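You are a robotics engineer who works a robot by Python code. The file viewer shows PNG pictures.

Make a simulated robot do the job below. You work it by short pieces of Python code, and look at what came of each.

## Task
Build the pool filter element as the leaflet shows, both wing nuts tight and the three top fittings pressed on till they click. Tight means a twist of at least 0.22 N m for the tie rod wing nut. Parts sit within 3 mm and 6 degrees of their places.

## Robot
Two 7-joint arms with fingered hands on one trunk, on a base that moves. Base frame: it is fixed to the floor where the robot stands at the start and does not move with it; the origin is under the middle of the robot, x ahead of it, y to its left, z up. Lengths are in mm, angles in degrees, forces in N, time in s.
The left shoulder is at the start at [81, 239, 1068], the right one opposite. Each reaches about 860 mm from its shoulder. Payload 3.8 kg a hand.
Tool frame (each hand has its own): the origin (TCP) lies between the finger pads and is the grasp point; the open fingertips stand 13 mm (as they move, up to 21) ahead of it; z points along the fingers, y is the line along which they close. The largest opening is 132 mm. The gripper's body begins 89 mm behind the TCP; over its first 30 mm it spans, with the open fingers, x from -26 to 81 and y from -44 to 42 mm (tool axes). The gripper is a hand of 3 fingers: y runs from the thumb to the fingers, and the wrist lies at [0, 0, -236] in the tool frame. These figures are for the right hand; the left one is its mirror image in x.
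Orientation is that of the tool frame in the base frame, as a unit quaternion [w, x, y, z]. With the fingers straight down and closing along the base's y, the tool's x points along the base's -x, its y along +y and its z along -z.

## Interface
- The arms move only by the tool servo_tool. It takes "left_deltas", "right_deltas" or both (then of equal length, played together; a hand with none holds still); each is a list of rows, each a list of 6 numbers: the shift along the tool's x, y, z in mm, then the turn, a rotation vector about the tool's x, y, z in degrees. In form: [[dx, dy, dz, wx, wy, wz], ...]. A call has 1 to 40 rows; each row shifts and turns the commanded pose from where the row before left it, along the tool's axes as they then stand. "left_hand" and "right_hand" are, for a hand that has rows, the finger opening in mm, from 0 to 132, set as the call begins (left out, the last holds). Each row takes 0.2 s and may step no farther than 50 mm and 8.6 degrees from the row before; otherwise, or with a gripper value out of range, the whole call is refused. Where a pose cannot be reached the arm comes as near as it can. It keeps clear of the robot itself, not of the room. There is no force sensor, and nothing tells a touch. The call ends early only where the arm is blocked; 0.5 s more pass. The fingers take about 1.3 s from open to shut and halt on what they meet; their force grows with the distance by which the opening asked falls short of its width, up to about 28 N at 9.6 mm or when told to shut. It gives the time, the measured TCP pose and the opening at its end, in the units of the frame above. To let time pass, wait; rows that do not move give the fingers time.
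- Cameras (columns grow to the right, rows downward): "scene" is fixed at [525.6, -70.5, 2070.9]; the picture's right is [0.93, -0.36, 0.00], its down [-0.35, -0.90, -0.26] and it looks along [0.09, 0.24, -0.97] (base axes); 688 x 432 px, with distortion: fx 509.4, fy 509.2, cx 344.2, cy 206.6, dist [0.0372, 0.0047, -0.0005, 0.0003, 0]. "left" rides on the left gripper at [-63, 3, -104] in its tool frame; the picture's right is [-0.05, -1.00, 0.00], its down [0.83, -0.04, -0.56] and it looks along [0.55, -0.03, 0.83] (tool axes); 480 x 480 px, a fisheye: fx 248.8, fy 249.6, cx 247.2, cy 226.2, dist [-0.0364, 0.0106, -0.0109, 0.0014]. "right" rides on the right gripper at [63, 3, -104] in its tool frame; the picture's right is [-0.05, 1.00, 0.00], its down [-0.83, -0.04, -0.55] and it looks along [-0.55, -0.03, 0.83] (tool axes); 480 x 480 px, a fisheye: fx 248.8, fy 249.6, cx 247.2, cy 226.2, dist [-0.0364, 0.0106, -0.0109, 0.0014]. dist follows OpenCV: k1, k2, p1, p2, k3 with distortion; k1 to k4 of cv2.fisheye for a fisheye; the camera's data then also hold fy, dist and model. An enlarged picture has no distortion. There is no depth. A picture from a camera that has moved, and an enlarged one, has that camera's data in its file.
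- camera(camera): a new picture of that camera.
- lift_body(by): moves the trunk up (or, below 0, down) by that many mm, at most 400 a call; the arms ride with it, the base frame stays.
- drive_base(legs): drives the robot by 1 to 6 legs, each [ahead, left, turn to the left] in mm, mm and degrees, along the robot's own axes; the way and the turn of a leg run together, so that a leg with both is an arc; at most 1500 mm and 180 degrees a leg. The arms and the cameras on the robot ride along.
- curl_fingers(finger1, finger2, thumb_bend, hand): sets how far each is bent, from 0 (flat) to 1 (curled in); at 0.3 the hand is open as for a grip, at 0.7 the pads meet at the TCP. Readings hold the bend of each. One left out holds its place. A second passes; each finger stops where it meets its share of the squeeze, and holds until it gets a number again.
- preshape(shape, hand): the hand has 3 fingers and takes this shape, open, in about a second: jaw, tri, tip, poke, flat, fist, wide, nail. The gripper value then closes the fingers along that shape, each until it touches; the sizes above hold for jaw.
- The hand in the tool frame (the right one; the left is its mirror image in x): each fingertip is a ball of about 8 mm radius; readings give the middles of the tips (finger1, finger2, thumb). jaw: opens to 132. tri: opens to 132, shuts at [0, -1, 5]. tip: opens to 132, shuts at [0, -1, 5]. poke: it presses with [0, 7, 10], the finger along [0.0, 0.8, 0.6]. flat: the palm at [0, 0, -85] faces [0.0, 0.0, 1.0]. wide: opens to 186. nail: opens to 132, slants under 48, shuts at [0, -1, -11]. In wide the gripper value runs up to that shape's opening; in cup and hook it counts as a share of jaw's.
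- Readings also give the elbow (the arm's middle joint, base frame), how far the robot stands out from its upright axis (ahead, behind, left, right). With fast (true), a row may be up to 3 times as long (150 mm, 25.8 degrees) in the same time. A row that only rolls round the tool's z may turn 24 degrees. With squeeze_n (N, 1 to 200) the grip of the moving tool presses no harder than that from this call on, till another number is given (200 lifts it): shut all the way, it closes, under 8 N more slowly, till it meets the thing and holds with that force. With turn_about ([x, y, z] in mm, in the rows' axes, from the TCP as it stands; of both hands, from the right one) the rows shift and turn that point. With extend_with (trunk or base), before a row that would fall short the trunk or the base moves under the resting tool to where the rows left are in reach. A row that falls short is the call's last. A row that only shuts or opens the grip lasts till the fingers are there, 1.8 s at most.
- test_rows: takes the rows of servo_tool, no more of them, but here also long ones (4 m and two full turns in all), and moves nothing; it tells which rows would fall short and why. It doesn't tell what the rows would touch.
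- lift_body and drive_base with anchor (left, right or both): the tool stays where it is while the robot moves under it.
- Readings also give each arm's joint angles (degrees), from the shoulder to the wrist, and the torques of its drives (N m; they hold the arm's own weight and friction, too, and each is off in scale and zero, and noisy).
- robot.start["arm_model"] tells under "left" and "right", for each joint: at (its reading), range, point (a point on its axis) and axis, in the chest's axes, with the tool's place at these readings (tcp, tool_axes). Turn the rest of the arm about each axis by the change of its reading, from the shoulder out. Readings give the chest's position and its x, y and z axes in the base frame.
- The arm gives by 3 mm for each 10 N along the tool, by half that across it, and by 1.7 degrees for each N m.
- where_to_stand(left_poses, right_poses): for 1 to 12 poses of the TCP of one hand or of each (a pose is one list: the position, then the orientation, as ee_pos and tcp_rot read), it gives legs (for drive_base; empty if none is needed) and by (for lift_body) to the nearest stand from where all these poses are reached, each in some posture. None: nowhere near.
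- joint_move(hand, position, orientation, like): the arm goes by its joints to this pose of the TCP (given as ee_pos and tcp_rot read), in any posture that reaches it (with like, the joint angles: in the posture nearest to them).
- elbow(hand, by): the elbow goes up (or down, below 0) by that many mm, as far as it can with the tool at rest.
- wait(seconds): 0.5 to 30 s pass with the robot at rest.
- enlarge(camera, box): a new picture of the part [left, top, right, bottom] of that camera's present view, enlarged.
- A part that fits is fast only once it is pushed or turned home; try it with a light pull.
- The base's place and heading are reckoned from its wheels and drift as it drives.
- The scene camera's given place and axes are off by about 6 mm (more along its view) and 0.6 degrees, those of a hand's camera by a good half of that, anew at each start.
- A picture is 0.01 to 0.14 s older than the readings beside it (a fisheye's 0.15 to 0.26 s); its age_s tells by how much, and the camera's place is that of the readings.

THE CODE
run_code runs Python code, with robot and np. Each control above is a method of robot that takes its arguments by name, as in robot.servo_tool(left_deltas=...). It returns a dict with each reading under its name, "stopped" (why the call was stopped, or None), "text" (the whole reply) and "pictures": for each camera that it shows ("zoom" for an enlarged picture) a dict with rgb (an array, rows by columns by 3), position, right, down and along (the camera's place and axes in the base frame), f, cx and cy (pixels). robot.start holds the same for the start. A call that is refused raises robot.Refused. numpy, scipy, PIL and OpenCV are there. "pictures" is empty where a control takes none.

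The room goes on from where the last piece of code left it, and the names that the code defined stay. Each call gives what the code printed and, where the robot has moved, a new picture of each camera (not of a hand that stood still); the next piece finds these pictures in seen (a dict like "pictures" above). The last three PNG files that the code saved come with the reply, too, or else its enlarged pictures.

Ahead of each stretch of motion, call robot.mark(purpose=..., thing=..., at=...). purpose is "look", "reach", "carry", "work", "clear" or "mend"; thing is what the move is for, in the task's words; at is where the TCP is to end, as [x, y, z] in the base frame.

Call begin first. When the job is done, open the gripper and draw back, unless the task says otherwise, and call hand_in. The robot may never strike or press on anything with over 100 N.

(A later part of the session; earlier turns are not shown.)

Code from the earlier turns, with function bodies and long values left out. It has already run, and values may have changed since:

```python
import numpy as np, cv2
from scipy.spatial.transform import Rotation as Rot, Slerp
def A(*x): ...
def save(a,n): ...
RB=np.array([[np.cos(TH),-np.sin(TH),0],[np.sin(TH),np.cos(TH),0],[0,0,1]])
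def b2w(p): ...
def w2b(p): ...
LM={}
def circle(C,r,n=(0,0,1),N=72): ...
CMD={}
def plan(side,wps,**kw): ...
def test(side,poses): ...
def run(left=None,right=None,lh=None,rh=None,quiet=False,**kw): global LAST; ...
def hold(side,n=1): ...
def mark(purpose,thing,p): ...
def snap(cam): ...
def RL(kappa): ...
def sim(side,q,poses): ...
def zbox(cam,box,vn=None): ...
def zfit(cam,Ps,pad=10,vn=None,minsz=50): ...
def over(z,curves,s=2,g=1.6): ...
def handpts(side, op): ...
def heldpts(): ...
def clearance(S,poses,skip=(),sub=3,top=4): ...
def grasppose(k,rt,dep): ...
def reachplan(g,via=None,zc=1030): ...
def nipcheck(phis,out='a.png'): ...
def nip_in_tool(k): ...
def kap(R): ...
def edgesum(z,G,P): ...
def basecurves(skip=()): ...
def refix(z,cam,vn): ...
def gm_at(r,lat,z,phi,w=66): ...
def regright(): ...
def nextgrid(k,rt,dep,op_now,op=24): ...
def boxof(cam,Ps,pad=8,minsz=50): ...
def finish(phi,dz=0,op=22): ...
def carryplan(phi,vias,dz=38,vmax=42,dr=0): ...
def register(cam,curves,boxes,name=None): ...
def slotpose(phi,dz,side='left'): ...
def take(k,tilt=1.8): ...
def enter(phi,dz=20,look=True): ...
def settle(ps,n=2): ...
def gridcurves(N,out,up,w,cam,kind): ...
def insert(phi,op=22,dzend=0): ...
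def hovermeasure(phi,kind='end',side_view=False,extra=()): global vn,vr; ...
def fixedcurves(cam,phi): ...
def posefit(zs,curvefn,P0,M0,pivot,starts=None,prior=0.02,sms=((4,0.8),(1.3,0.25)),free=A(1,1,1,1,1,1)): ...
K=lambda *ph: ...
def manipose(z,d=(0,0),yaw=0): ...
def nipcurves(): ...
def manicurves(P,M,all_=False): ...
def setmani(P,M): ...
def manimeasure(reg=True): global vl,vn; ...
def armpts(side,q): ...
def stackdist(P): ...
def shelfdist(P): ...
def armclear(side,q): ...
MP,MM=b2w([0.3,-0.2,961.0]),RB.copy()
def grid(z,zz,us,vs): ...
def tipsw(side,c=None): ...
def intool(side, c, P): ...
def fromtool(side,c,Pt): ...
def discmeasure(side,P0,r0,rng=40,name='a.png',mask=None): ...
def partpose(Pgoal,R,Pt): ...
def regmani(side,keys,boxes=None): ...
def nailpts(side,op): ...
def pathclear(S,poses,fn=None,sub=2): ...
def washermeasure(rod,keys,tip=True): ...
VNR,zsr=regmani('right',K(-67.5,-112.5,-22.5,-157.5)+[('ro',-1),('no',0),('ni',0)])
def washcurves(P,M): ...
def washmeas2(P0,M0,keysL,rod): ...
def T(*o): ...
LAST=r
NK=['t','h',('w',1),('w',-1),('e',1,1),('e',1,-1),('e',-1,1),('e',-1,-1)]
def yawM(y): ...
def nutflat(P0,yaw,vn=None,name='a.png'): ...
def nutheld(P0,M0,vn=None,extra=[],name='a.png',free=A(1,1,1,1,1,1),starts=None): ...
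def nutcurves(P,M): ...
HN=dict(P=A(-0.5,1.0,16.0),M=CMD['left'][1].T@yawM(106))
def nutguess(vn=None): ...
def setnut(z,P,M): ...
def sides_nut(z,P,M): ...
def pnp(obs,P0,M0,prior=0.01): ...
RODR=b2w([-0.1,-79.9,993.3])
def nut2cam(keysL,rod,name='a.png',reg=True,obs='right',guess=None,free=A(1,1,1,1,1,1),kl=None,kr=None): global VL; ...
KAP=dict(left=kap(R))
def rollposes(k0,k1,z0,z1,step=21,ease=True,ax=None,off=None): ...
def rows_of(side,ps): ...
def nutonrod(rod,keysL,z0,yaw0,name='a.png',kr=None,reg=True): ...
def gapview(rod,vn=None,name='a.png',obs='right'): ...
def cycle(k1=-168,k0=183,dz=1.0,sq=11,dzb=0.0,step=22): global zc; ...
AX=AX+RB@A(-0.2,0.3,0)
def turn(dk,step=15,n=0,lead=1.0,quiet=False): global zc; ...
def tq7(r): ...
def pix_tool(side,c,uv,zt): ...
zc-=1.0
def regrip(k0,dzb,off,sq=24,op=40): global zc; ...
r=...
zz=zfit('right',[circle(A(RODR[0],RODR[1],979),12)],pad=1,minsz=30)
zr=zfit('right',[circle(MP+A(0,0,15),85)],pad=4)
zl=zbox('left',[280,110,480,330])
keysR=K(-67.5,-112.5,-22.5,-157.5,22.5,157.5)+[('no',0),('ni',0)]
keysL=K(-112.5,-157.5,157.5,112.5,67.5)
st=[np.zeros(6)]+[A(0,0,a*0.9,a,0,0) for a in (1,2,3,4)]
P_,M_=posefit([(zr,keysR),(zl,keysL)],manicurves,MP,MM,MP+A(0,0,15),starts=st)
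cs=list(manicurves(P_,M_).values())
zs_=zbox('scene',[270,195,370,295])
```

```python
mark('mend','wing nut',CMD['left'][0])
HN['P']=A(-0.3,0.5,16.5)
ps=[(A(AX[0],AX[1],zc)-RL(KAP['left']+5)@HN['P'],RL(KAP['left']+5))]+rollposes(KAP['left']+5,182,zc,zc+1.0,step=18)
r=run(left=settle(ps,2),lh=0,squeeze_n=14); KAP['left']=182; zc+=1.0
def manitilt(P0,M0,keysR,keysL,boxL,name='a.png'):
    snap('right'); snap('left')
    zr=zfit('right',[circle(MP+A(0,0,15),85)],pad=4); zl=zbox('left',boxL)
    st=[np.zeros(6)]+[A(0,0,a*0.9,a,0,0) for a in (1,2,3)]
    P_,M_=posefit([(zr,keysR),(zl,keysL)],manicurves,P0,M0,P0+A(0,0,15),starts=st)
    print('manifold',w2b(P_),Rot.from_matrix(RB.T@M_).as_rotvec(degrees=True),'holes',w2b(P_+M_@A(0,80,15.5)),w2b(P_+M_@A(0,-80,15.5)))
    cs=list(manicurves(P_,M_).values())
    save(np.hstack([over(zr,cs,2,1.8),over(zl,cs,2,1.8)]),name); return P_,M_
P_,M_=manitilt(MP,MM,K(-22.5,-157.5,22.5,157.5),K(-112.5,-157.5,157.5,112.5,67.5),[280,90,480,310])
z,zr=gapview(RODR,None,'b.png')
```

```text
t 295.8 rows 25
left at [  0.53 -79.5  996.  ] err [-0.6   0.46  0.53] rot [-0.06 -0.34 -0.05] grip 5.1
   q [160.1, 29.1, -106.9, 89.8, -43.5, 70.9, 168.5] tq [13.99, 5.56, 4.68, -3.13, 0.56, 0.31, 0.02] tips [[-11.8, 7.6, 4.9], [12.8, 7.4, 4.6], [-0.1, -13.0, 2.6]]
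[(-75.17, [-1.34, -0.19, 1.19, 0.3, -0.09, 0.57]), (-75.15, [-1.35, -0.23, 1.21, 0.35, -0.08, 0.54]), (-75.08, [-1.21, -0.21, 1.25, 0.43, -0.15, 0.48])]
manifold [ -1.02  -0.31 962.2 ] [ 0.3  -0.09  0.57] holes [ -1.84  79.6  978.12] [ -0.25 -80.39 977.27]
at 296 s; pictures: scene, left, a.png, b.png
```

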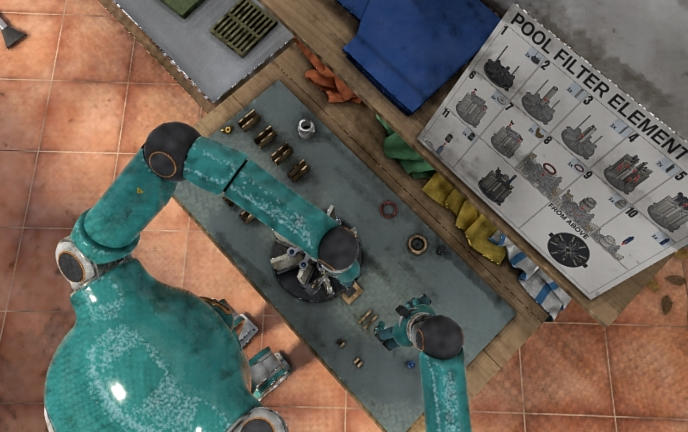

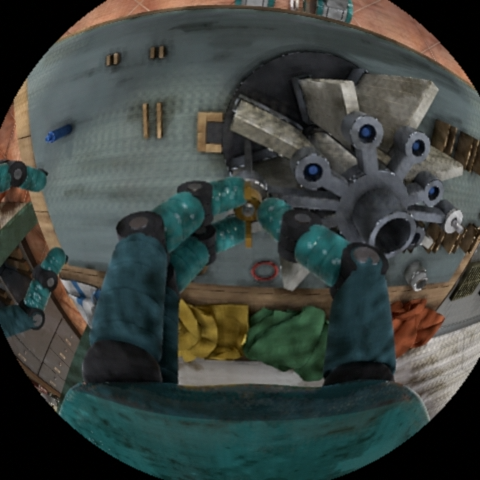

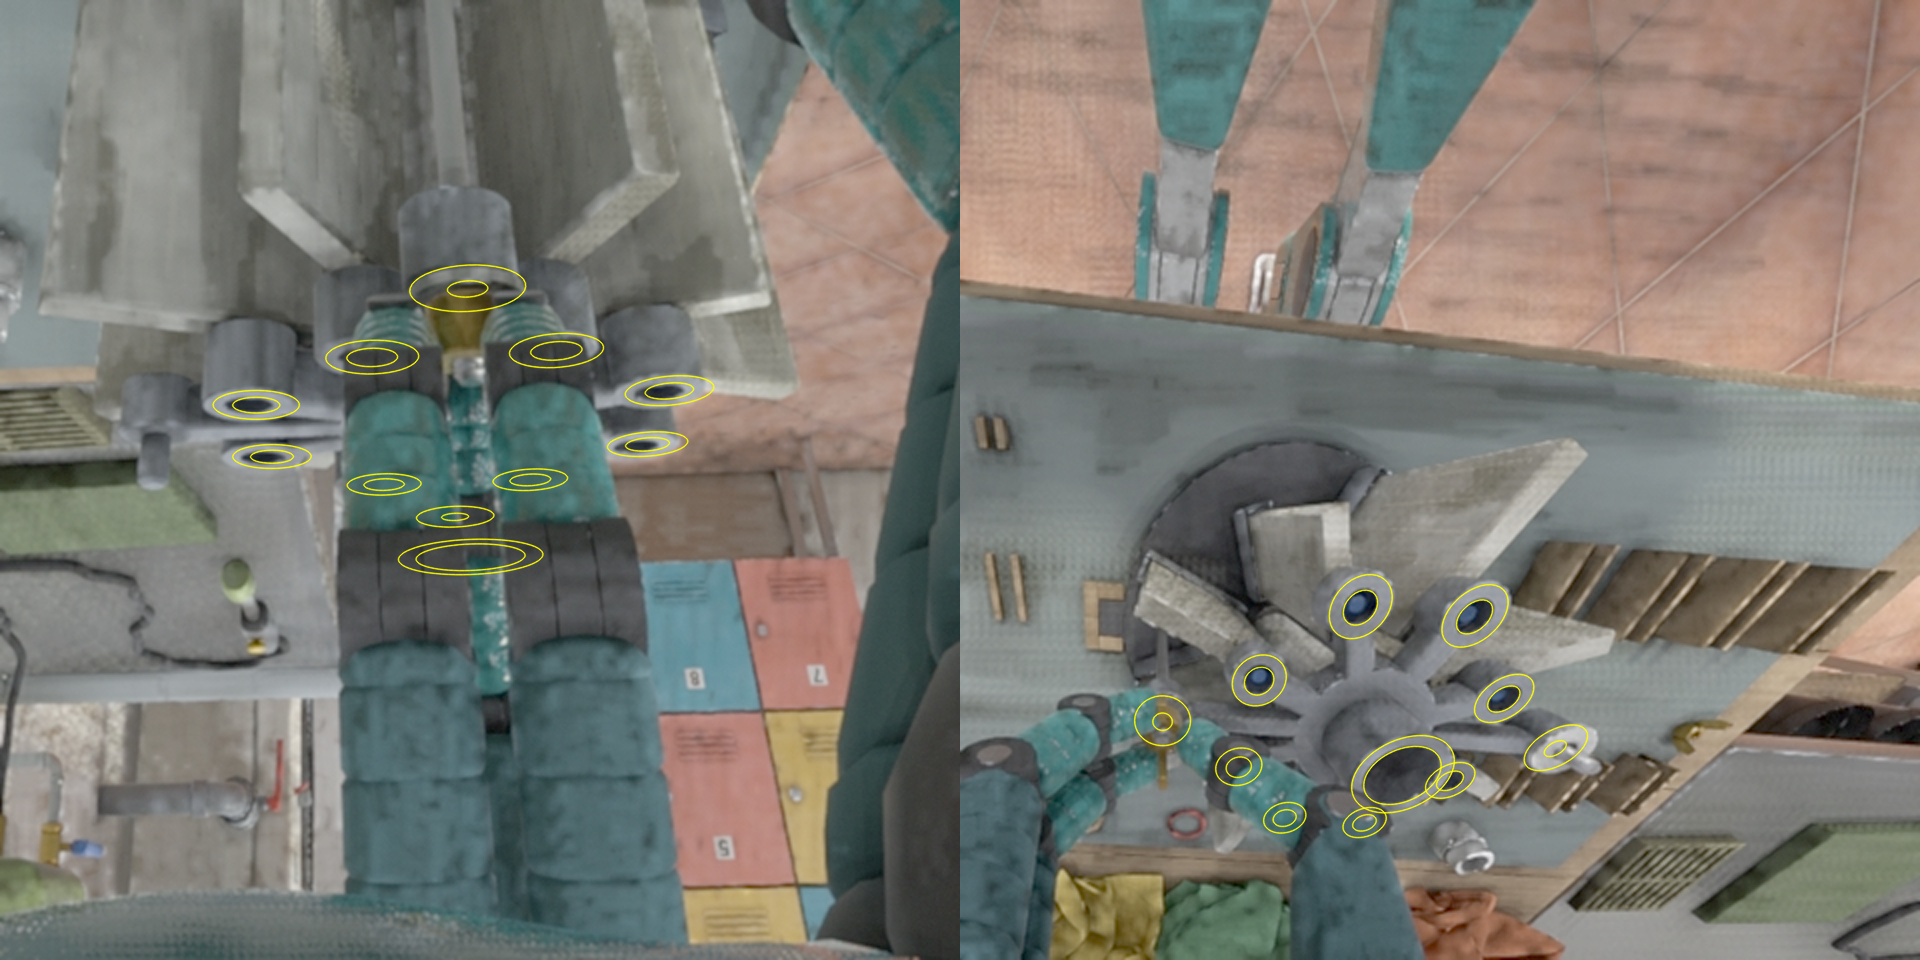

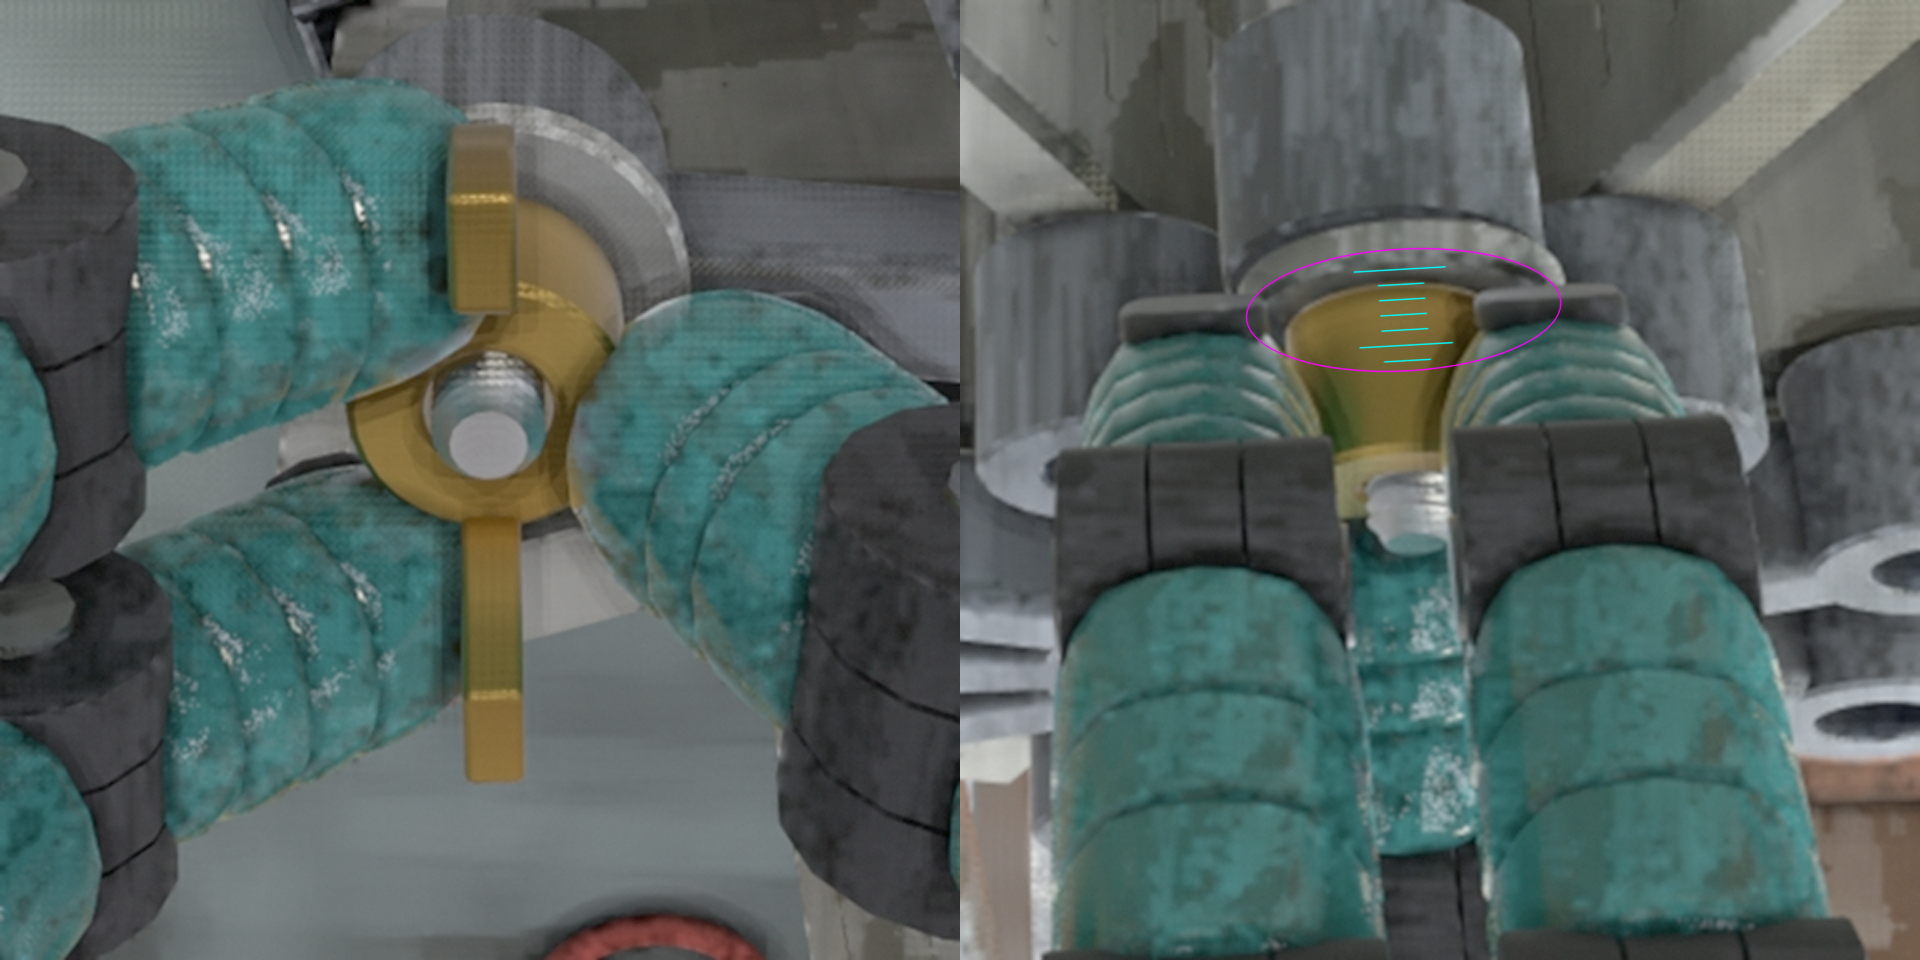

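```python
ps=hold('left',1)+rollposes(182,6,zc,zc,step=23)
run(left=ps,lh=40,quiet=True); KAP['left']=6
run(left=hold('left',2),lh=0,squeeze_n=11)
ps=rollposes(6,126,zc,zc+0.4,step=18)
r=run(left=settle(ps,2)); KAP['left']=126; zc+=0.4
P_,M_=manitilt(MP,MM,K(-22.5,-157.5,22.5,157.5),K(-112.5,-157.5,157.5,112.5,67.5,22.5,-22.5)+[('no',0),('ni',0)],[220,20,420,220])
z,zr=gapview(RODR,None,'b.png')
```

```text
t 301.9 rows 2
left at [ -0.83 -79.92 996.3 ] err [-1.43  1.08  0.83] rot [ 0.    0.   -0.16] grip 4.6
   q [138.7, 29.9, -78.8, 89.8, -66.6, 89.9, 5.9] tq [14.72, 5.19, 5.65, -2.69, -0.27, 0.02, -0.04] tips [[-11.2, 7.6, 4.6], [12.6, 9.0, 6.1], [-0.1, -14.0, 4.3]]
t 304.4 rows 11
left at [  1.22 -79.67 994.1 ] err [-0.21  0.75 -1.77] rot [ 0.14  0.18 -0.33] grip 5.7
   q [151.9, 30.4, -96.3, 89.6, -52.7, 77.7, 118.3] tq [14.8, 6.52, 5.13, -4.44, -0.51, -0.5, 0.02] tips [[-12.5, 6.4, 4.1], [12.0, 10.5, 5.7], [0.2, -12.5, 3.9]]
[(-97.25, [0.34, -1.04, 0.63, -0.2, -0.18, 0.39]), (-97.25, [0.34, -1.04, 0.63, -0.18, -0.17, 0.38]), (-97.25, [0.34, -1.03, 0.64, -0.2, -0.18, 0.38])]
manifold [  0.69  -1.29 961.63] [-0.2  -0.18  0.39] holes [  0.1   78.76 976.85] [  1.18 -81.23 977.41]
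at 304 s; pictures: scene, left, a.png, b.png
```

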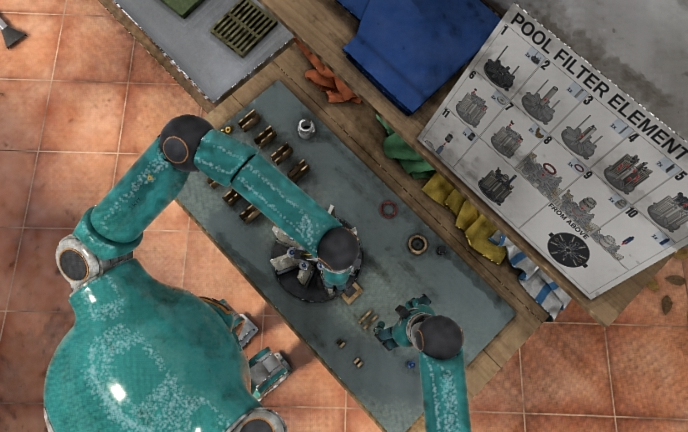

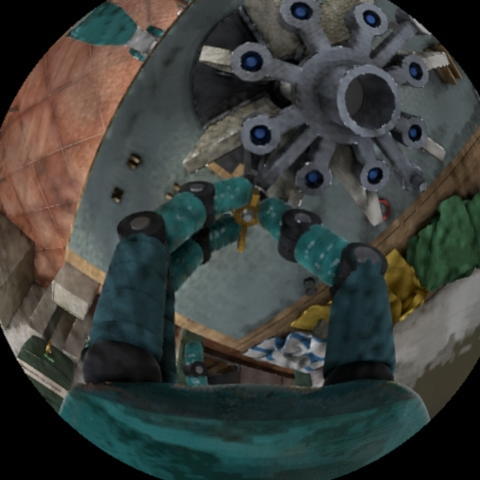

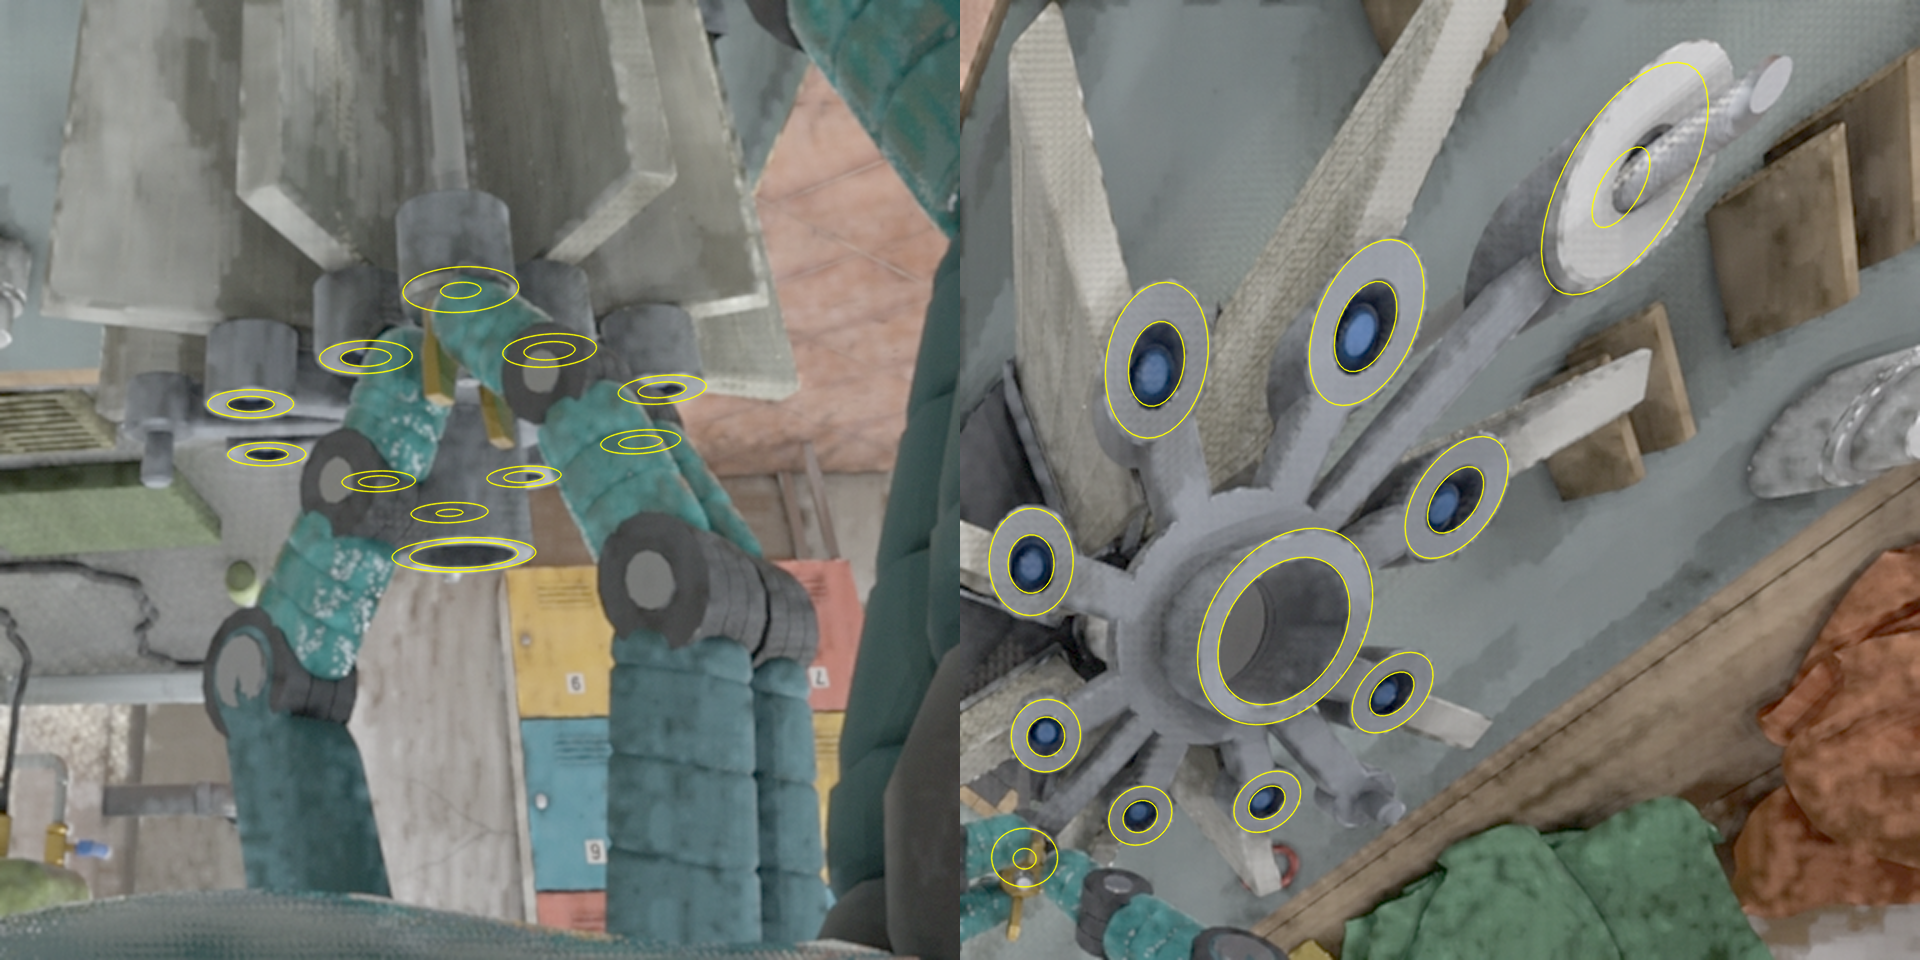

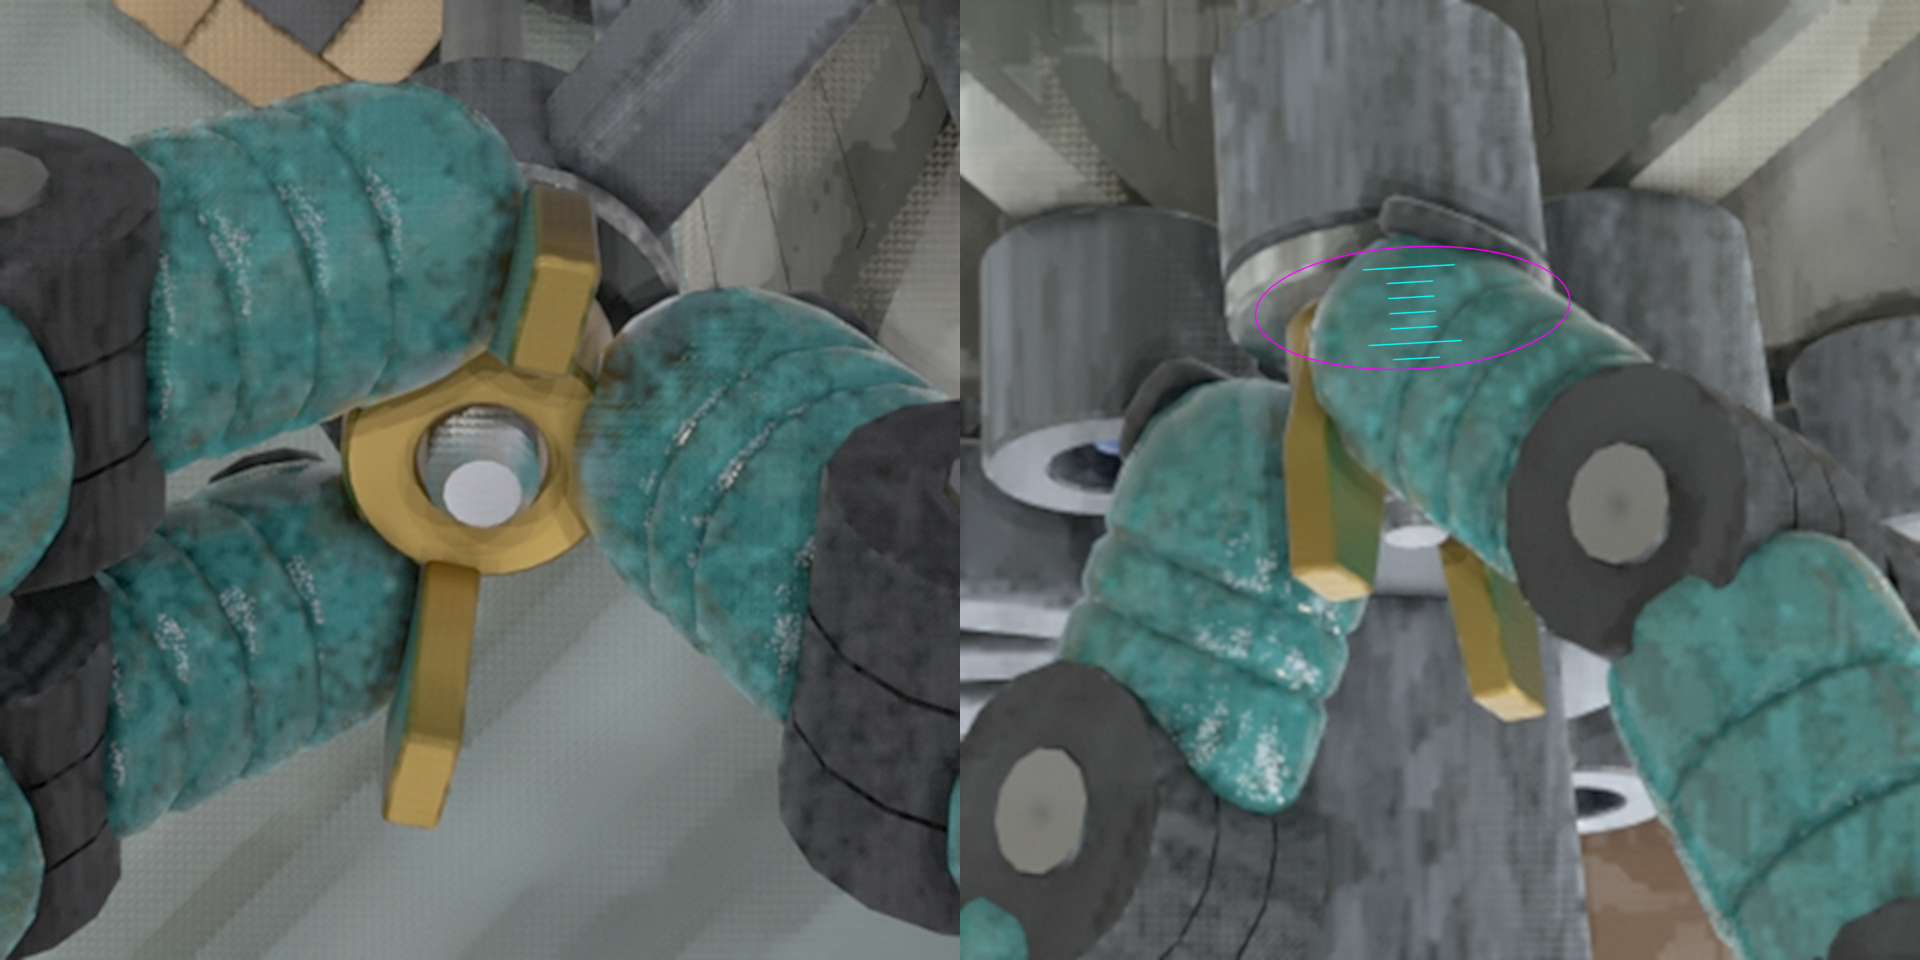

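```python
YAWR=115.0; ZCR=zc; AXR=AX.copy()
N1=A(LM['nut1'][0],LM['nut1'][1],810.6)
snap('scene'); zs_=zfit('scene',[circle(N1+A(0,0,15),70)],pad=2)
best=None
for y in (-30,-15,0,15,30):
    pass
P,M=posefit([(zs_,NK)],nutcurves,N1,yawM(0),N1,starts=[A(0,0,0,0,0,y) for y in (-30,-15,0,15,30)],free=A(1,1,0,0,0,1),prior=0.001)
y1=np.degrees(np.arctan2(*(RB.T@M[:,0])[[1,0]])); print(w2b(P),y1)
save(over(zs_,list(nutcurves(P,M).values())+grid(zs_,835,[20,40,60,80,100],[360,380,400,420]),2,1.4),'a.png')
```

```text
[(-37.24, [-0.18, 0.34, -0.0, 0.0, 0.0, -17.37]), (-37.24, [-0.18, 0.34, 0.0, 0.0, 0.0, -17.37]), (-37.23, [-0.18, 0.34, -0.0, -0.0, -0.0, -17.38])]
[ 58.72 405.73 810.6 ] -17.37399579786484
at 304 s; pictures: a.png
```

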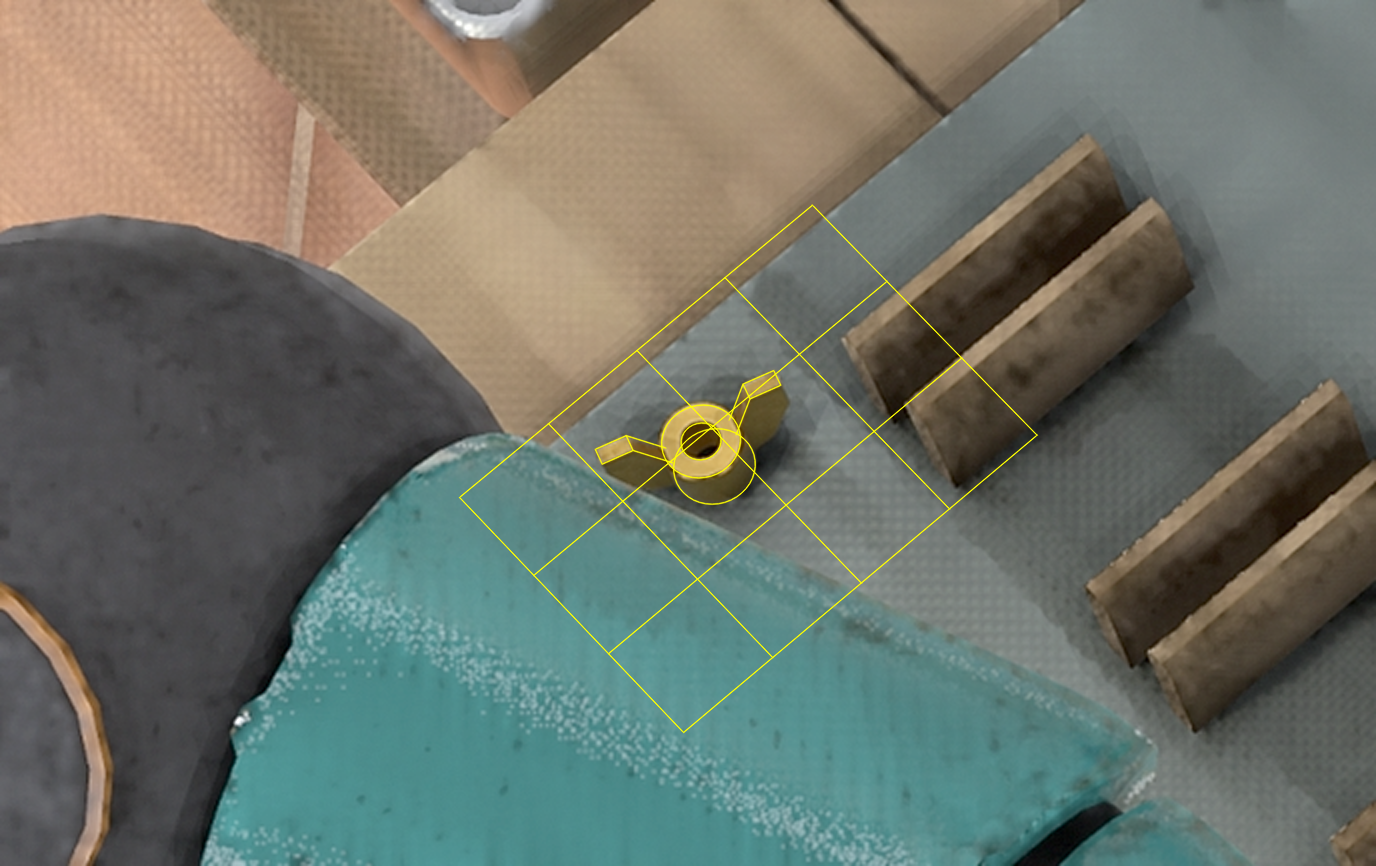

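```python
N1=b2w([58.7,405.7,810.6]); YAW1=162.6
p,R=CMD['left']
pre=hold('left',1)
ps=plan('left',[(A(p[0],p[1],1040),RL(128),12),(b2w([22,110,1040]),RL(145),60),(b2w([55,385,930]),RL(YAW1),40),(N1+A(0,0,56),RL(YAW1))],vmax=36)
print(pathclear(handpts('left',40),ps))
qL=A(LAST['left_joint angles']); qs,em=sim('left',qL,ps+[(N1+A(0,0,16),RL(YAW1))]); print(len(ps),em); print(qs[::2].round()); print(qs[-1].round())
t=test('left',ps)
```

```text
[(16, 197), (34, 194), (26, 188), (22, 182), (22, 177), (33, 171), (27, 166), (31, 161), (52, 156), (77, 151), (101, 147), (130, 142), (159, 139), (189, 138), (218, 138), (239, 147), (247, 159), (251, 166)]
18 0.012152017632565027
[[ 153.   31.  -96.   88.  -51.   80.  118.]
 [ 155.   39.  -96.   93.  -50.   82.  121.]
 [ 155.   51.  -99.  102.  -51.   82.  124.]
 [ 155.   62. -102.  108.  -53.   83.  124.]
 [ 154.   72. -106.  113.  -58.   83.  123.]
 [ 151.   82. -110.  115.  -63.   83.  119.]
 [ 149.   90. -113.  114.  -67.   83.  114.]
 [ 145.   96. -116.  110.  -72.   81.  108.]
 [ 139.   97. -120.  109.  -75.   74.  105.]
 [ 133.   95. -122.  108.  -78.   66.  105.]]
[ 133.   95. -122.  108.  -78.   66.  105.]
left 18 every row is in reach | left fingertips at the last pose, as now bent (base frame): [[436.0, 541.0, 863.0], [460.0, 539.0, 861.0], [446.0, 561.0, 863.0]]
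at 304 s; pictures: scene
```

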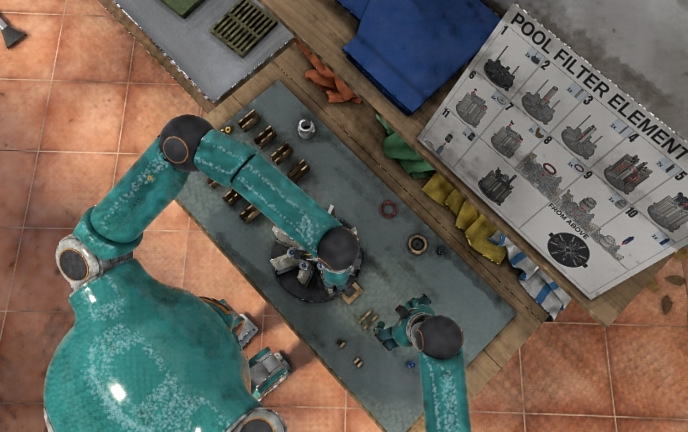

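```python
print([w2b(q[0]).round() for q in ps[:4]])
assert w2b(ps[0][0])[1]<-77
mark('reach','wing nut',N1+A(0,0,15))
r=run(left=pre+settle(ps,2),lh=36)
Pn,yn,z=nutflat(N1,YAW1)
snap('right'); zr=zfit('right',[circle(MP+A(0,0,15),85)],pad=4); save(over(zr,list(manicurves(MP,MM).values()),2,1.8),'b.png')
```

```text
[array([   1.,  -80., 1014.]), array([   3.,  -67., 1040.]), array([   7.,  -31., 1040.]), array([  11.,    4., 1040.])]
t 309.6 rows 21
left at [ 60.88 406.36 867.  ] err [2.18 0.66 0.4 ] rot [ 0.25  0.03 -0.3 ] grip 37.3
   q [132.5, 97.2, -113.4, 107.8, -76.4, 74.1, 104.4] tq [10.04, -0.24, 6.08, -1.24, -0.11, 0.02, 0.01] tips [[-12.1, 27.6, 5.3], [12.5, 25.8, 4.9], [-0.6, -27.0, 5.1]]
[(-21.5, [0.45, -0.76, -0.0, 0.0, 0.0, 0.25]), (-21.5, [0.44, -0.76, -0.0, -0.0, 0.0, 0.24]), (-21.5, [0.45, -0.76, -0.0, 0.0, -0.0, 0.24])]
nut [ 58.5  406.56 810.6 ] yaw 162.8 in tool [-2.72  0.31 55.89]
at 310 s; pictures: scene, left, a.png, b.png
```

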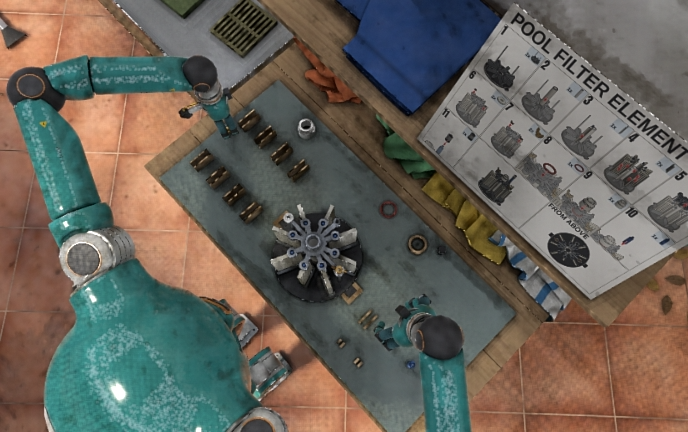

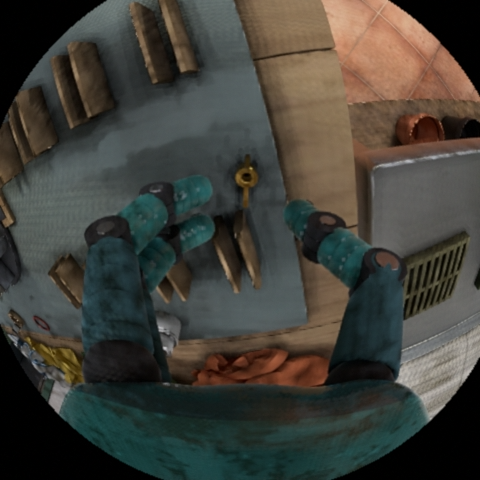

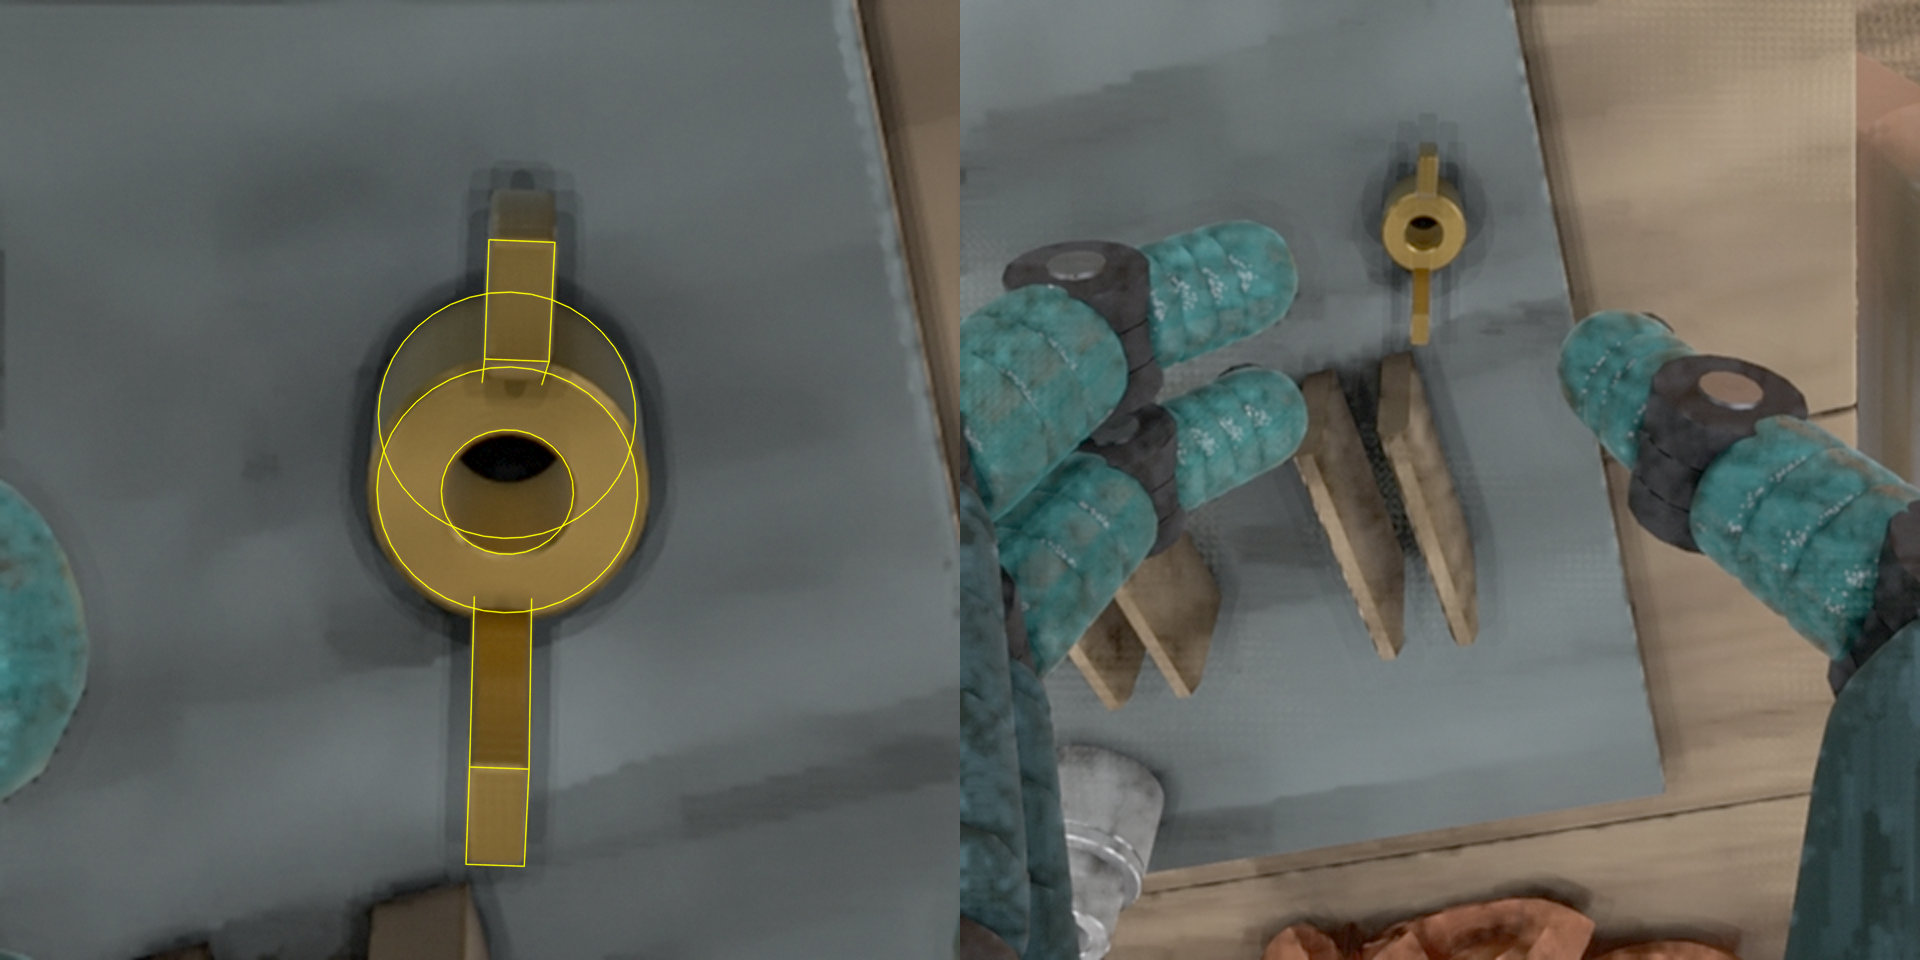

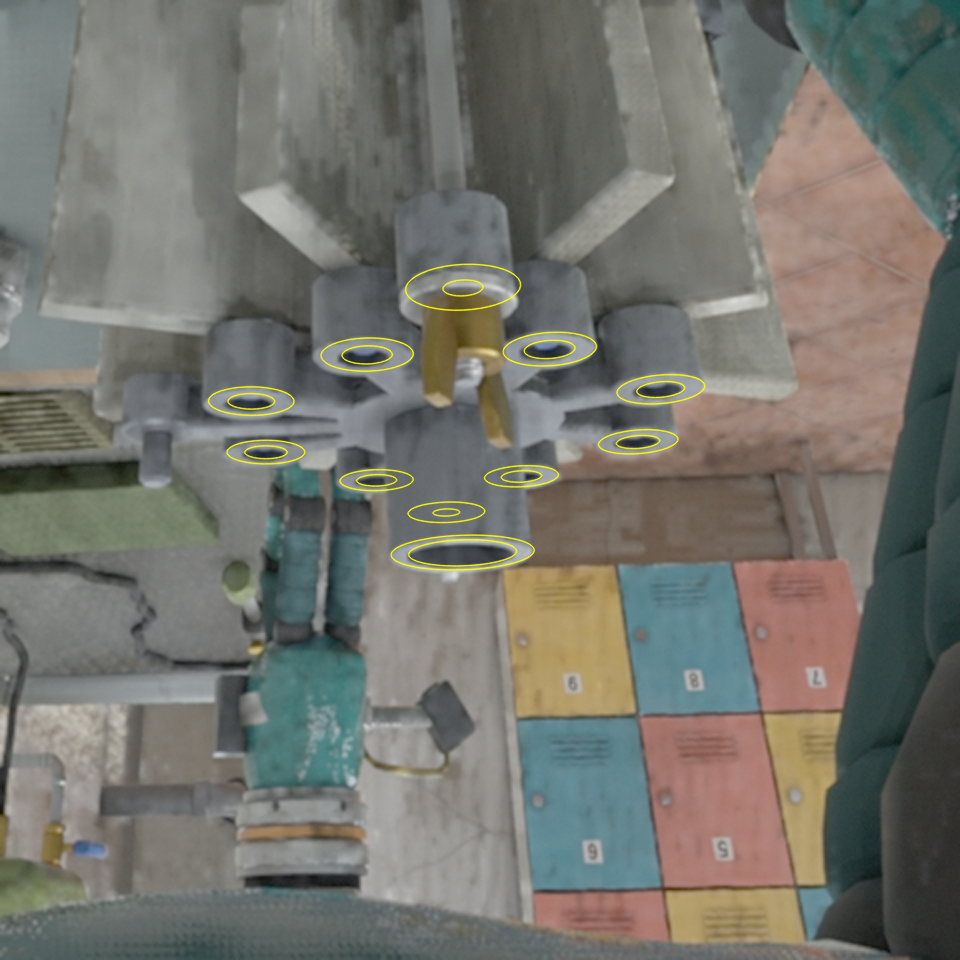

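```python
p,R=CMD['left']; Pt_=intool('left',z,Pn)
g=(p+R@A(Pt_[0]+0.2,Pt_[1]-1.6,0)+A(0,0,825.6-p[2]),RL(162.0))
ps=plan('left',[(g[0]+A(0,0,14),g[1],5),g],vmax=12)
r=run(left=settle(ps,2))
Pn,yn,z=nutflat(Pn,yn)
```

```text
t 311.1 rows 7
left at [ 59.21 409.42 826.5 ] err [2.52 1.73 0.9 ] rot [ 0.25  0.03 -0.16] grip 37.3
   q [127.3, 95.9, -114.6, 108.1, -78.9, 67.9, 104.6] tq [10.04, 0.85, 5.74, -1.05, -0.02, -0.01, -0.03] tips [[-12.1, 27.6, 5.3], [12.5, 25.8, 4.9], [-0.6, -27.0, 5.1]]
[(-20.28, [-0.12, 0.67, 0.0, 0.0, 0.0, -0.25]), (-19.1, [0.04, -0.18, -0.0, 0.0, 0.0, -4.95]), (-19.04, [-2.98, 0.67, 0.0, 0.0, 0.0, -0.28])]
nut [ 58.42 405.88 810.6 ] yaw 162.6 in tool [-0.11  1.38 15.8 ]
at 311 s; pictures: scene, left, a.png
```

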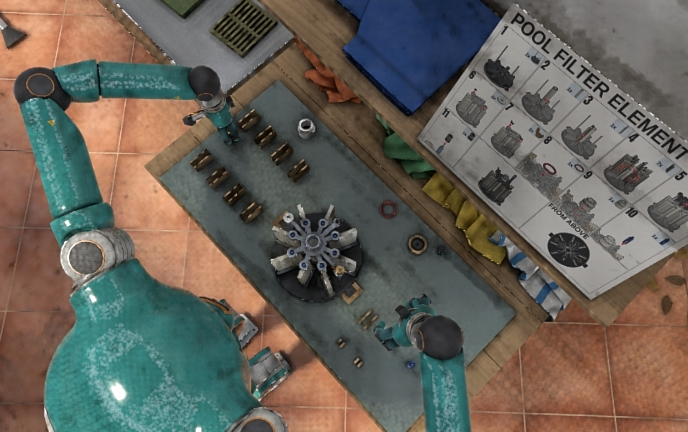

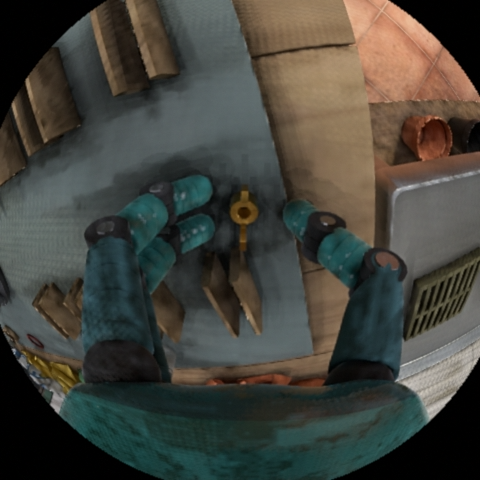

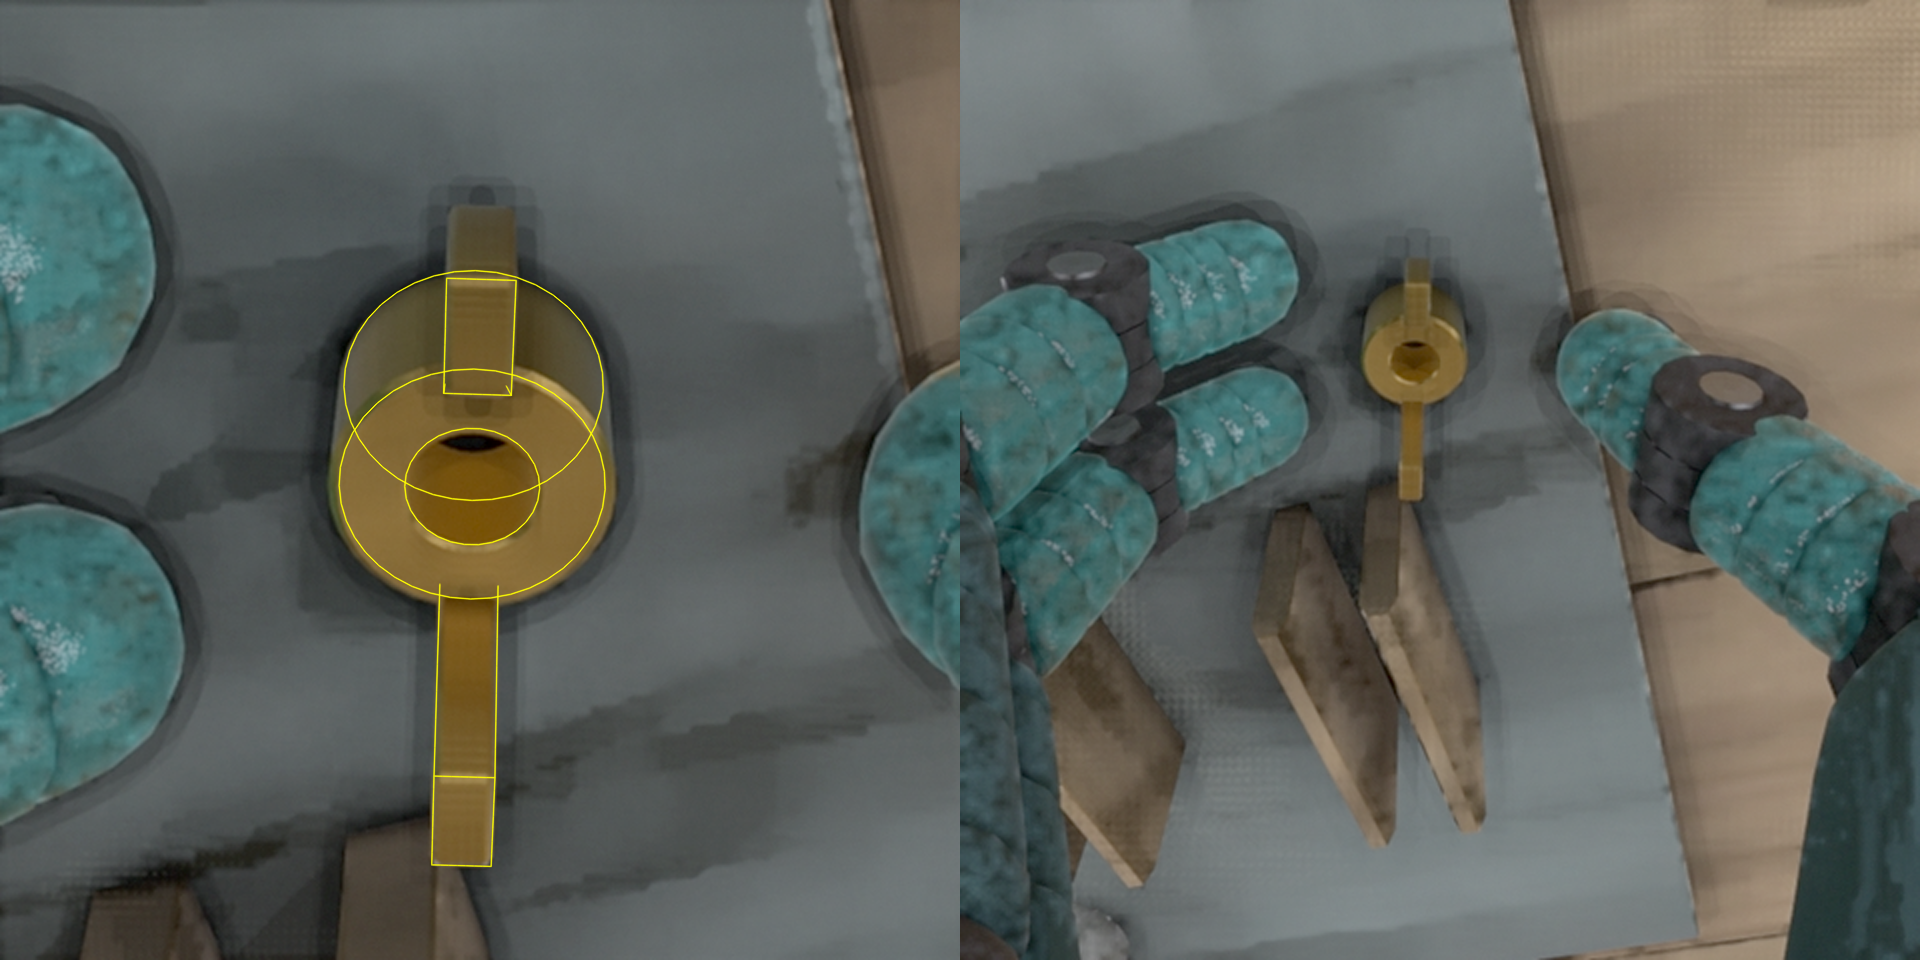

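```python
p,R=CMD['left']
r=run(left=[(p+A(0,0,0.4),R)]*7,lh=0,squeeze_n=7)
HN=dict(P=A(-0.3,1.0,16.0),M=CMD['left'][1].T@yawM(165))
snap('left'); P0,M0=nutguess()
P,M,z=nutheld(P0,M0,free=A(1,1,.3,.3,.3,1))
```

```text
t 313.5 rows 7
left at [ 59.3  409.38 826.5 ] err [2.61 1.69 0.5 ] rot [ 0.25  0.03 -0.16] grip 7.8
   q [127.3, 95.9, -114.6, 108.2, -78.9, 67.9, 104.6] tq [9.51, 0.27, 5.79, -1.42, -0.05, 0.0, -0.02] tips [[-12.5, 12.0, 4.8], [12.3, 11.3, 4.7], [0.1, -11.2, 3.1]]
[(-21.82, [-0.58, 1.9, -0.48, -2.36, 0.68, 0.55]), (-20.85, [-0.3, 1.72, 0.55, -1.97, 1.23, -0.46]), (-19.17, [0.31, 1.22, 0.79, -1.32, 2.06, -3.54])]
nut [ 58.76 404.64 809.94] axis [-0.02 -0.04  1.  ] yaw 165.4 in tool [ 0.49  2.37 16.47] [-0.01  0.04 -1.  ]
at 314 s; pictures: scene, left, a.png
```

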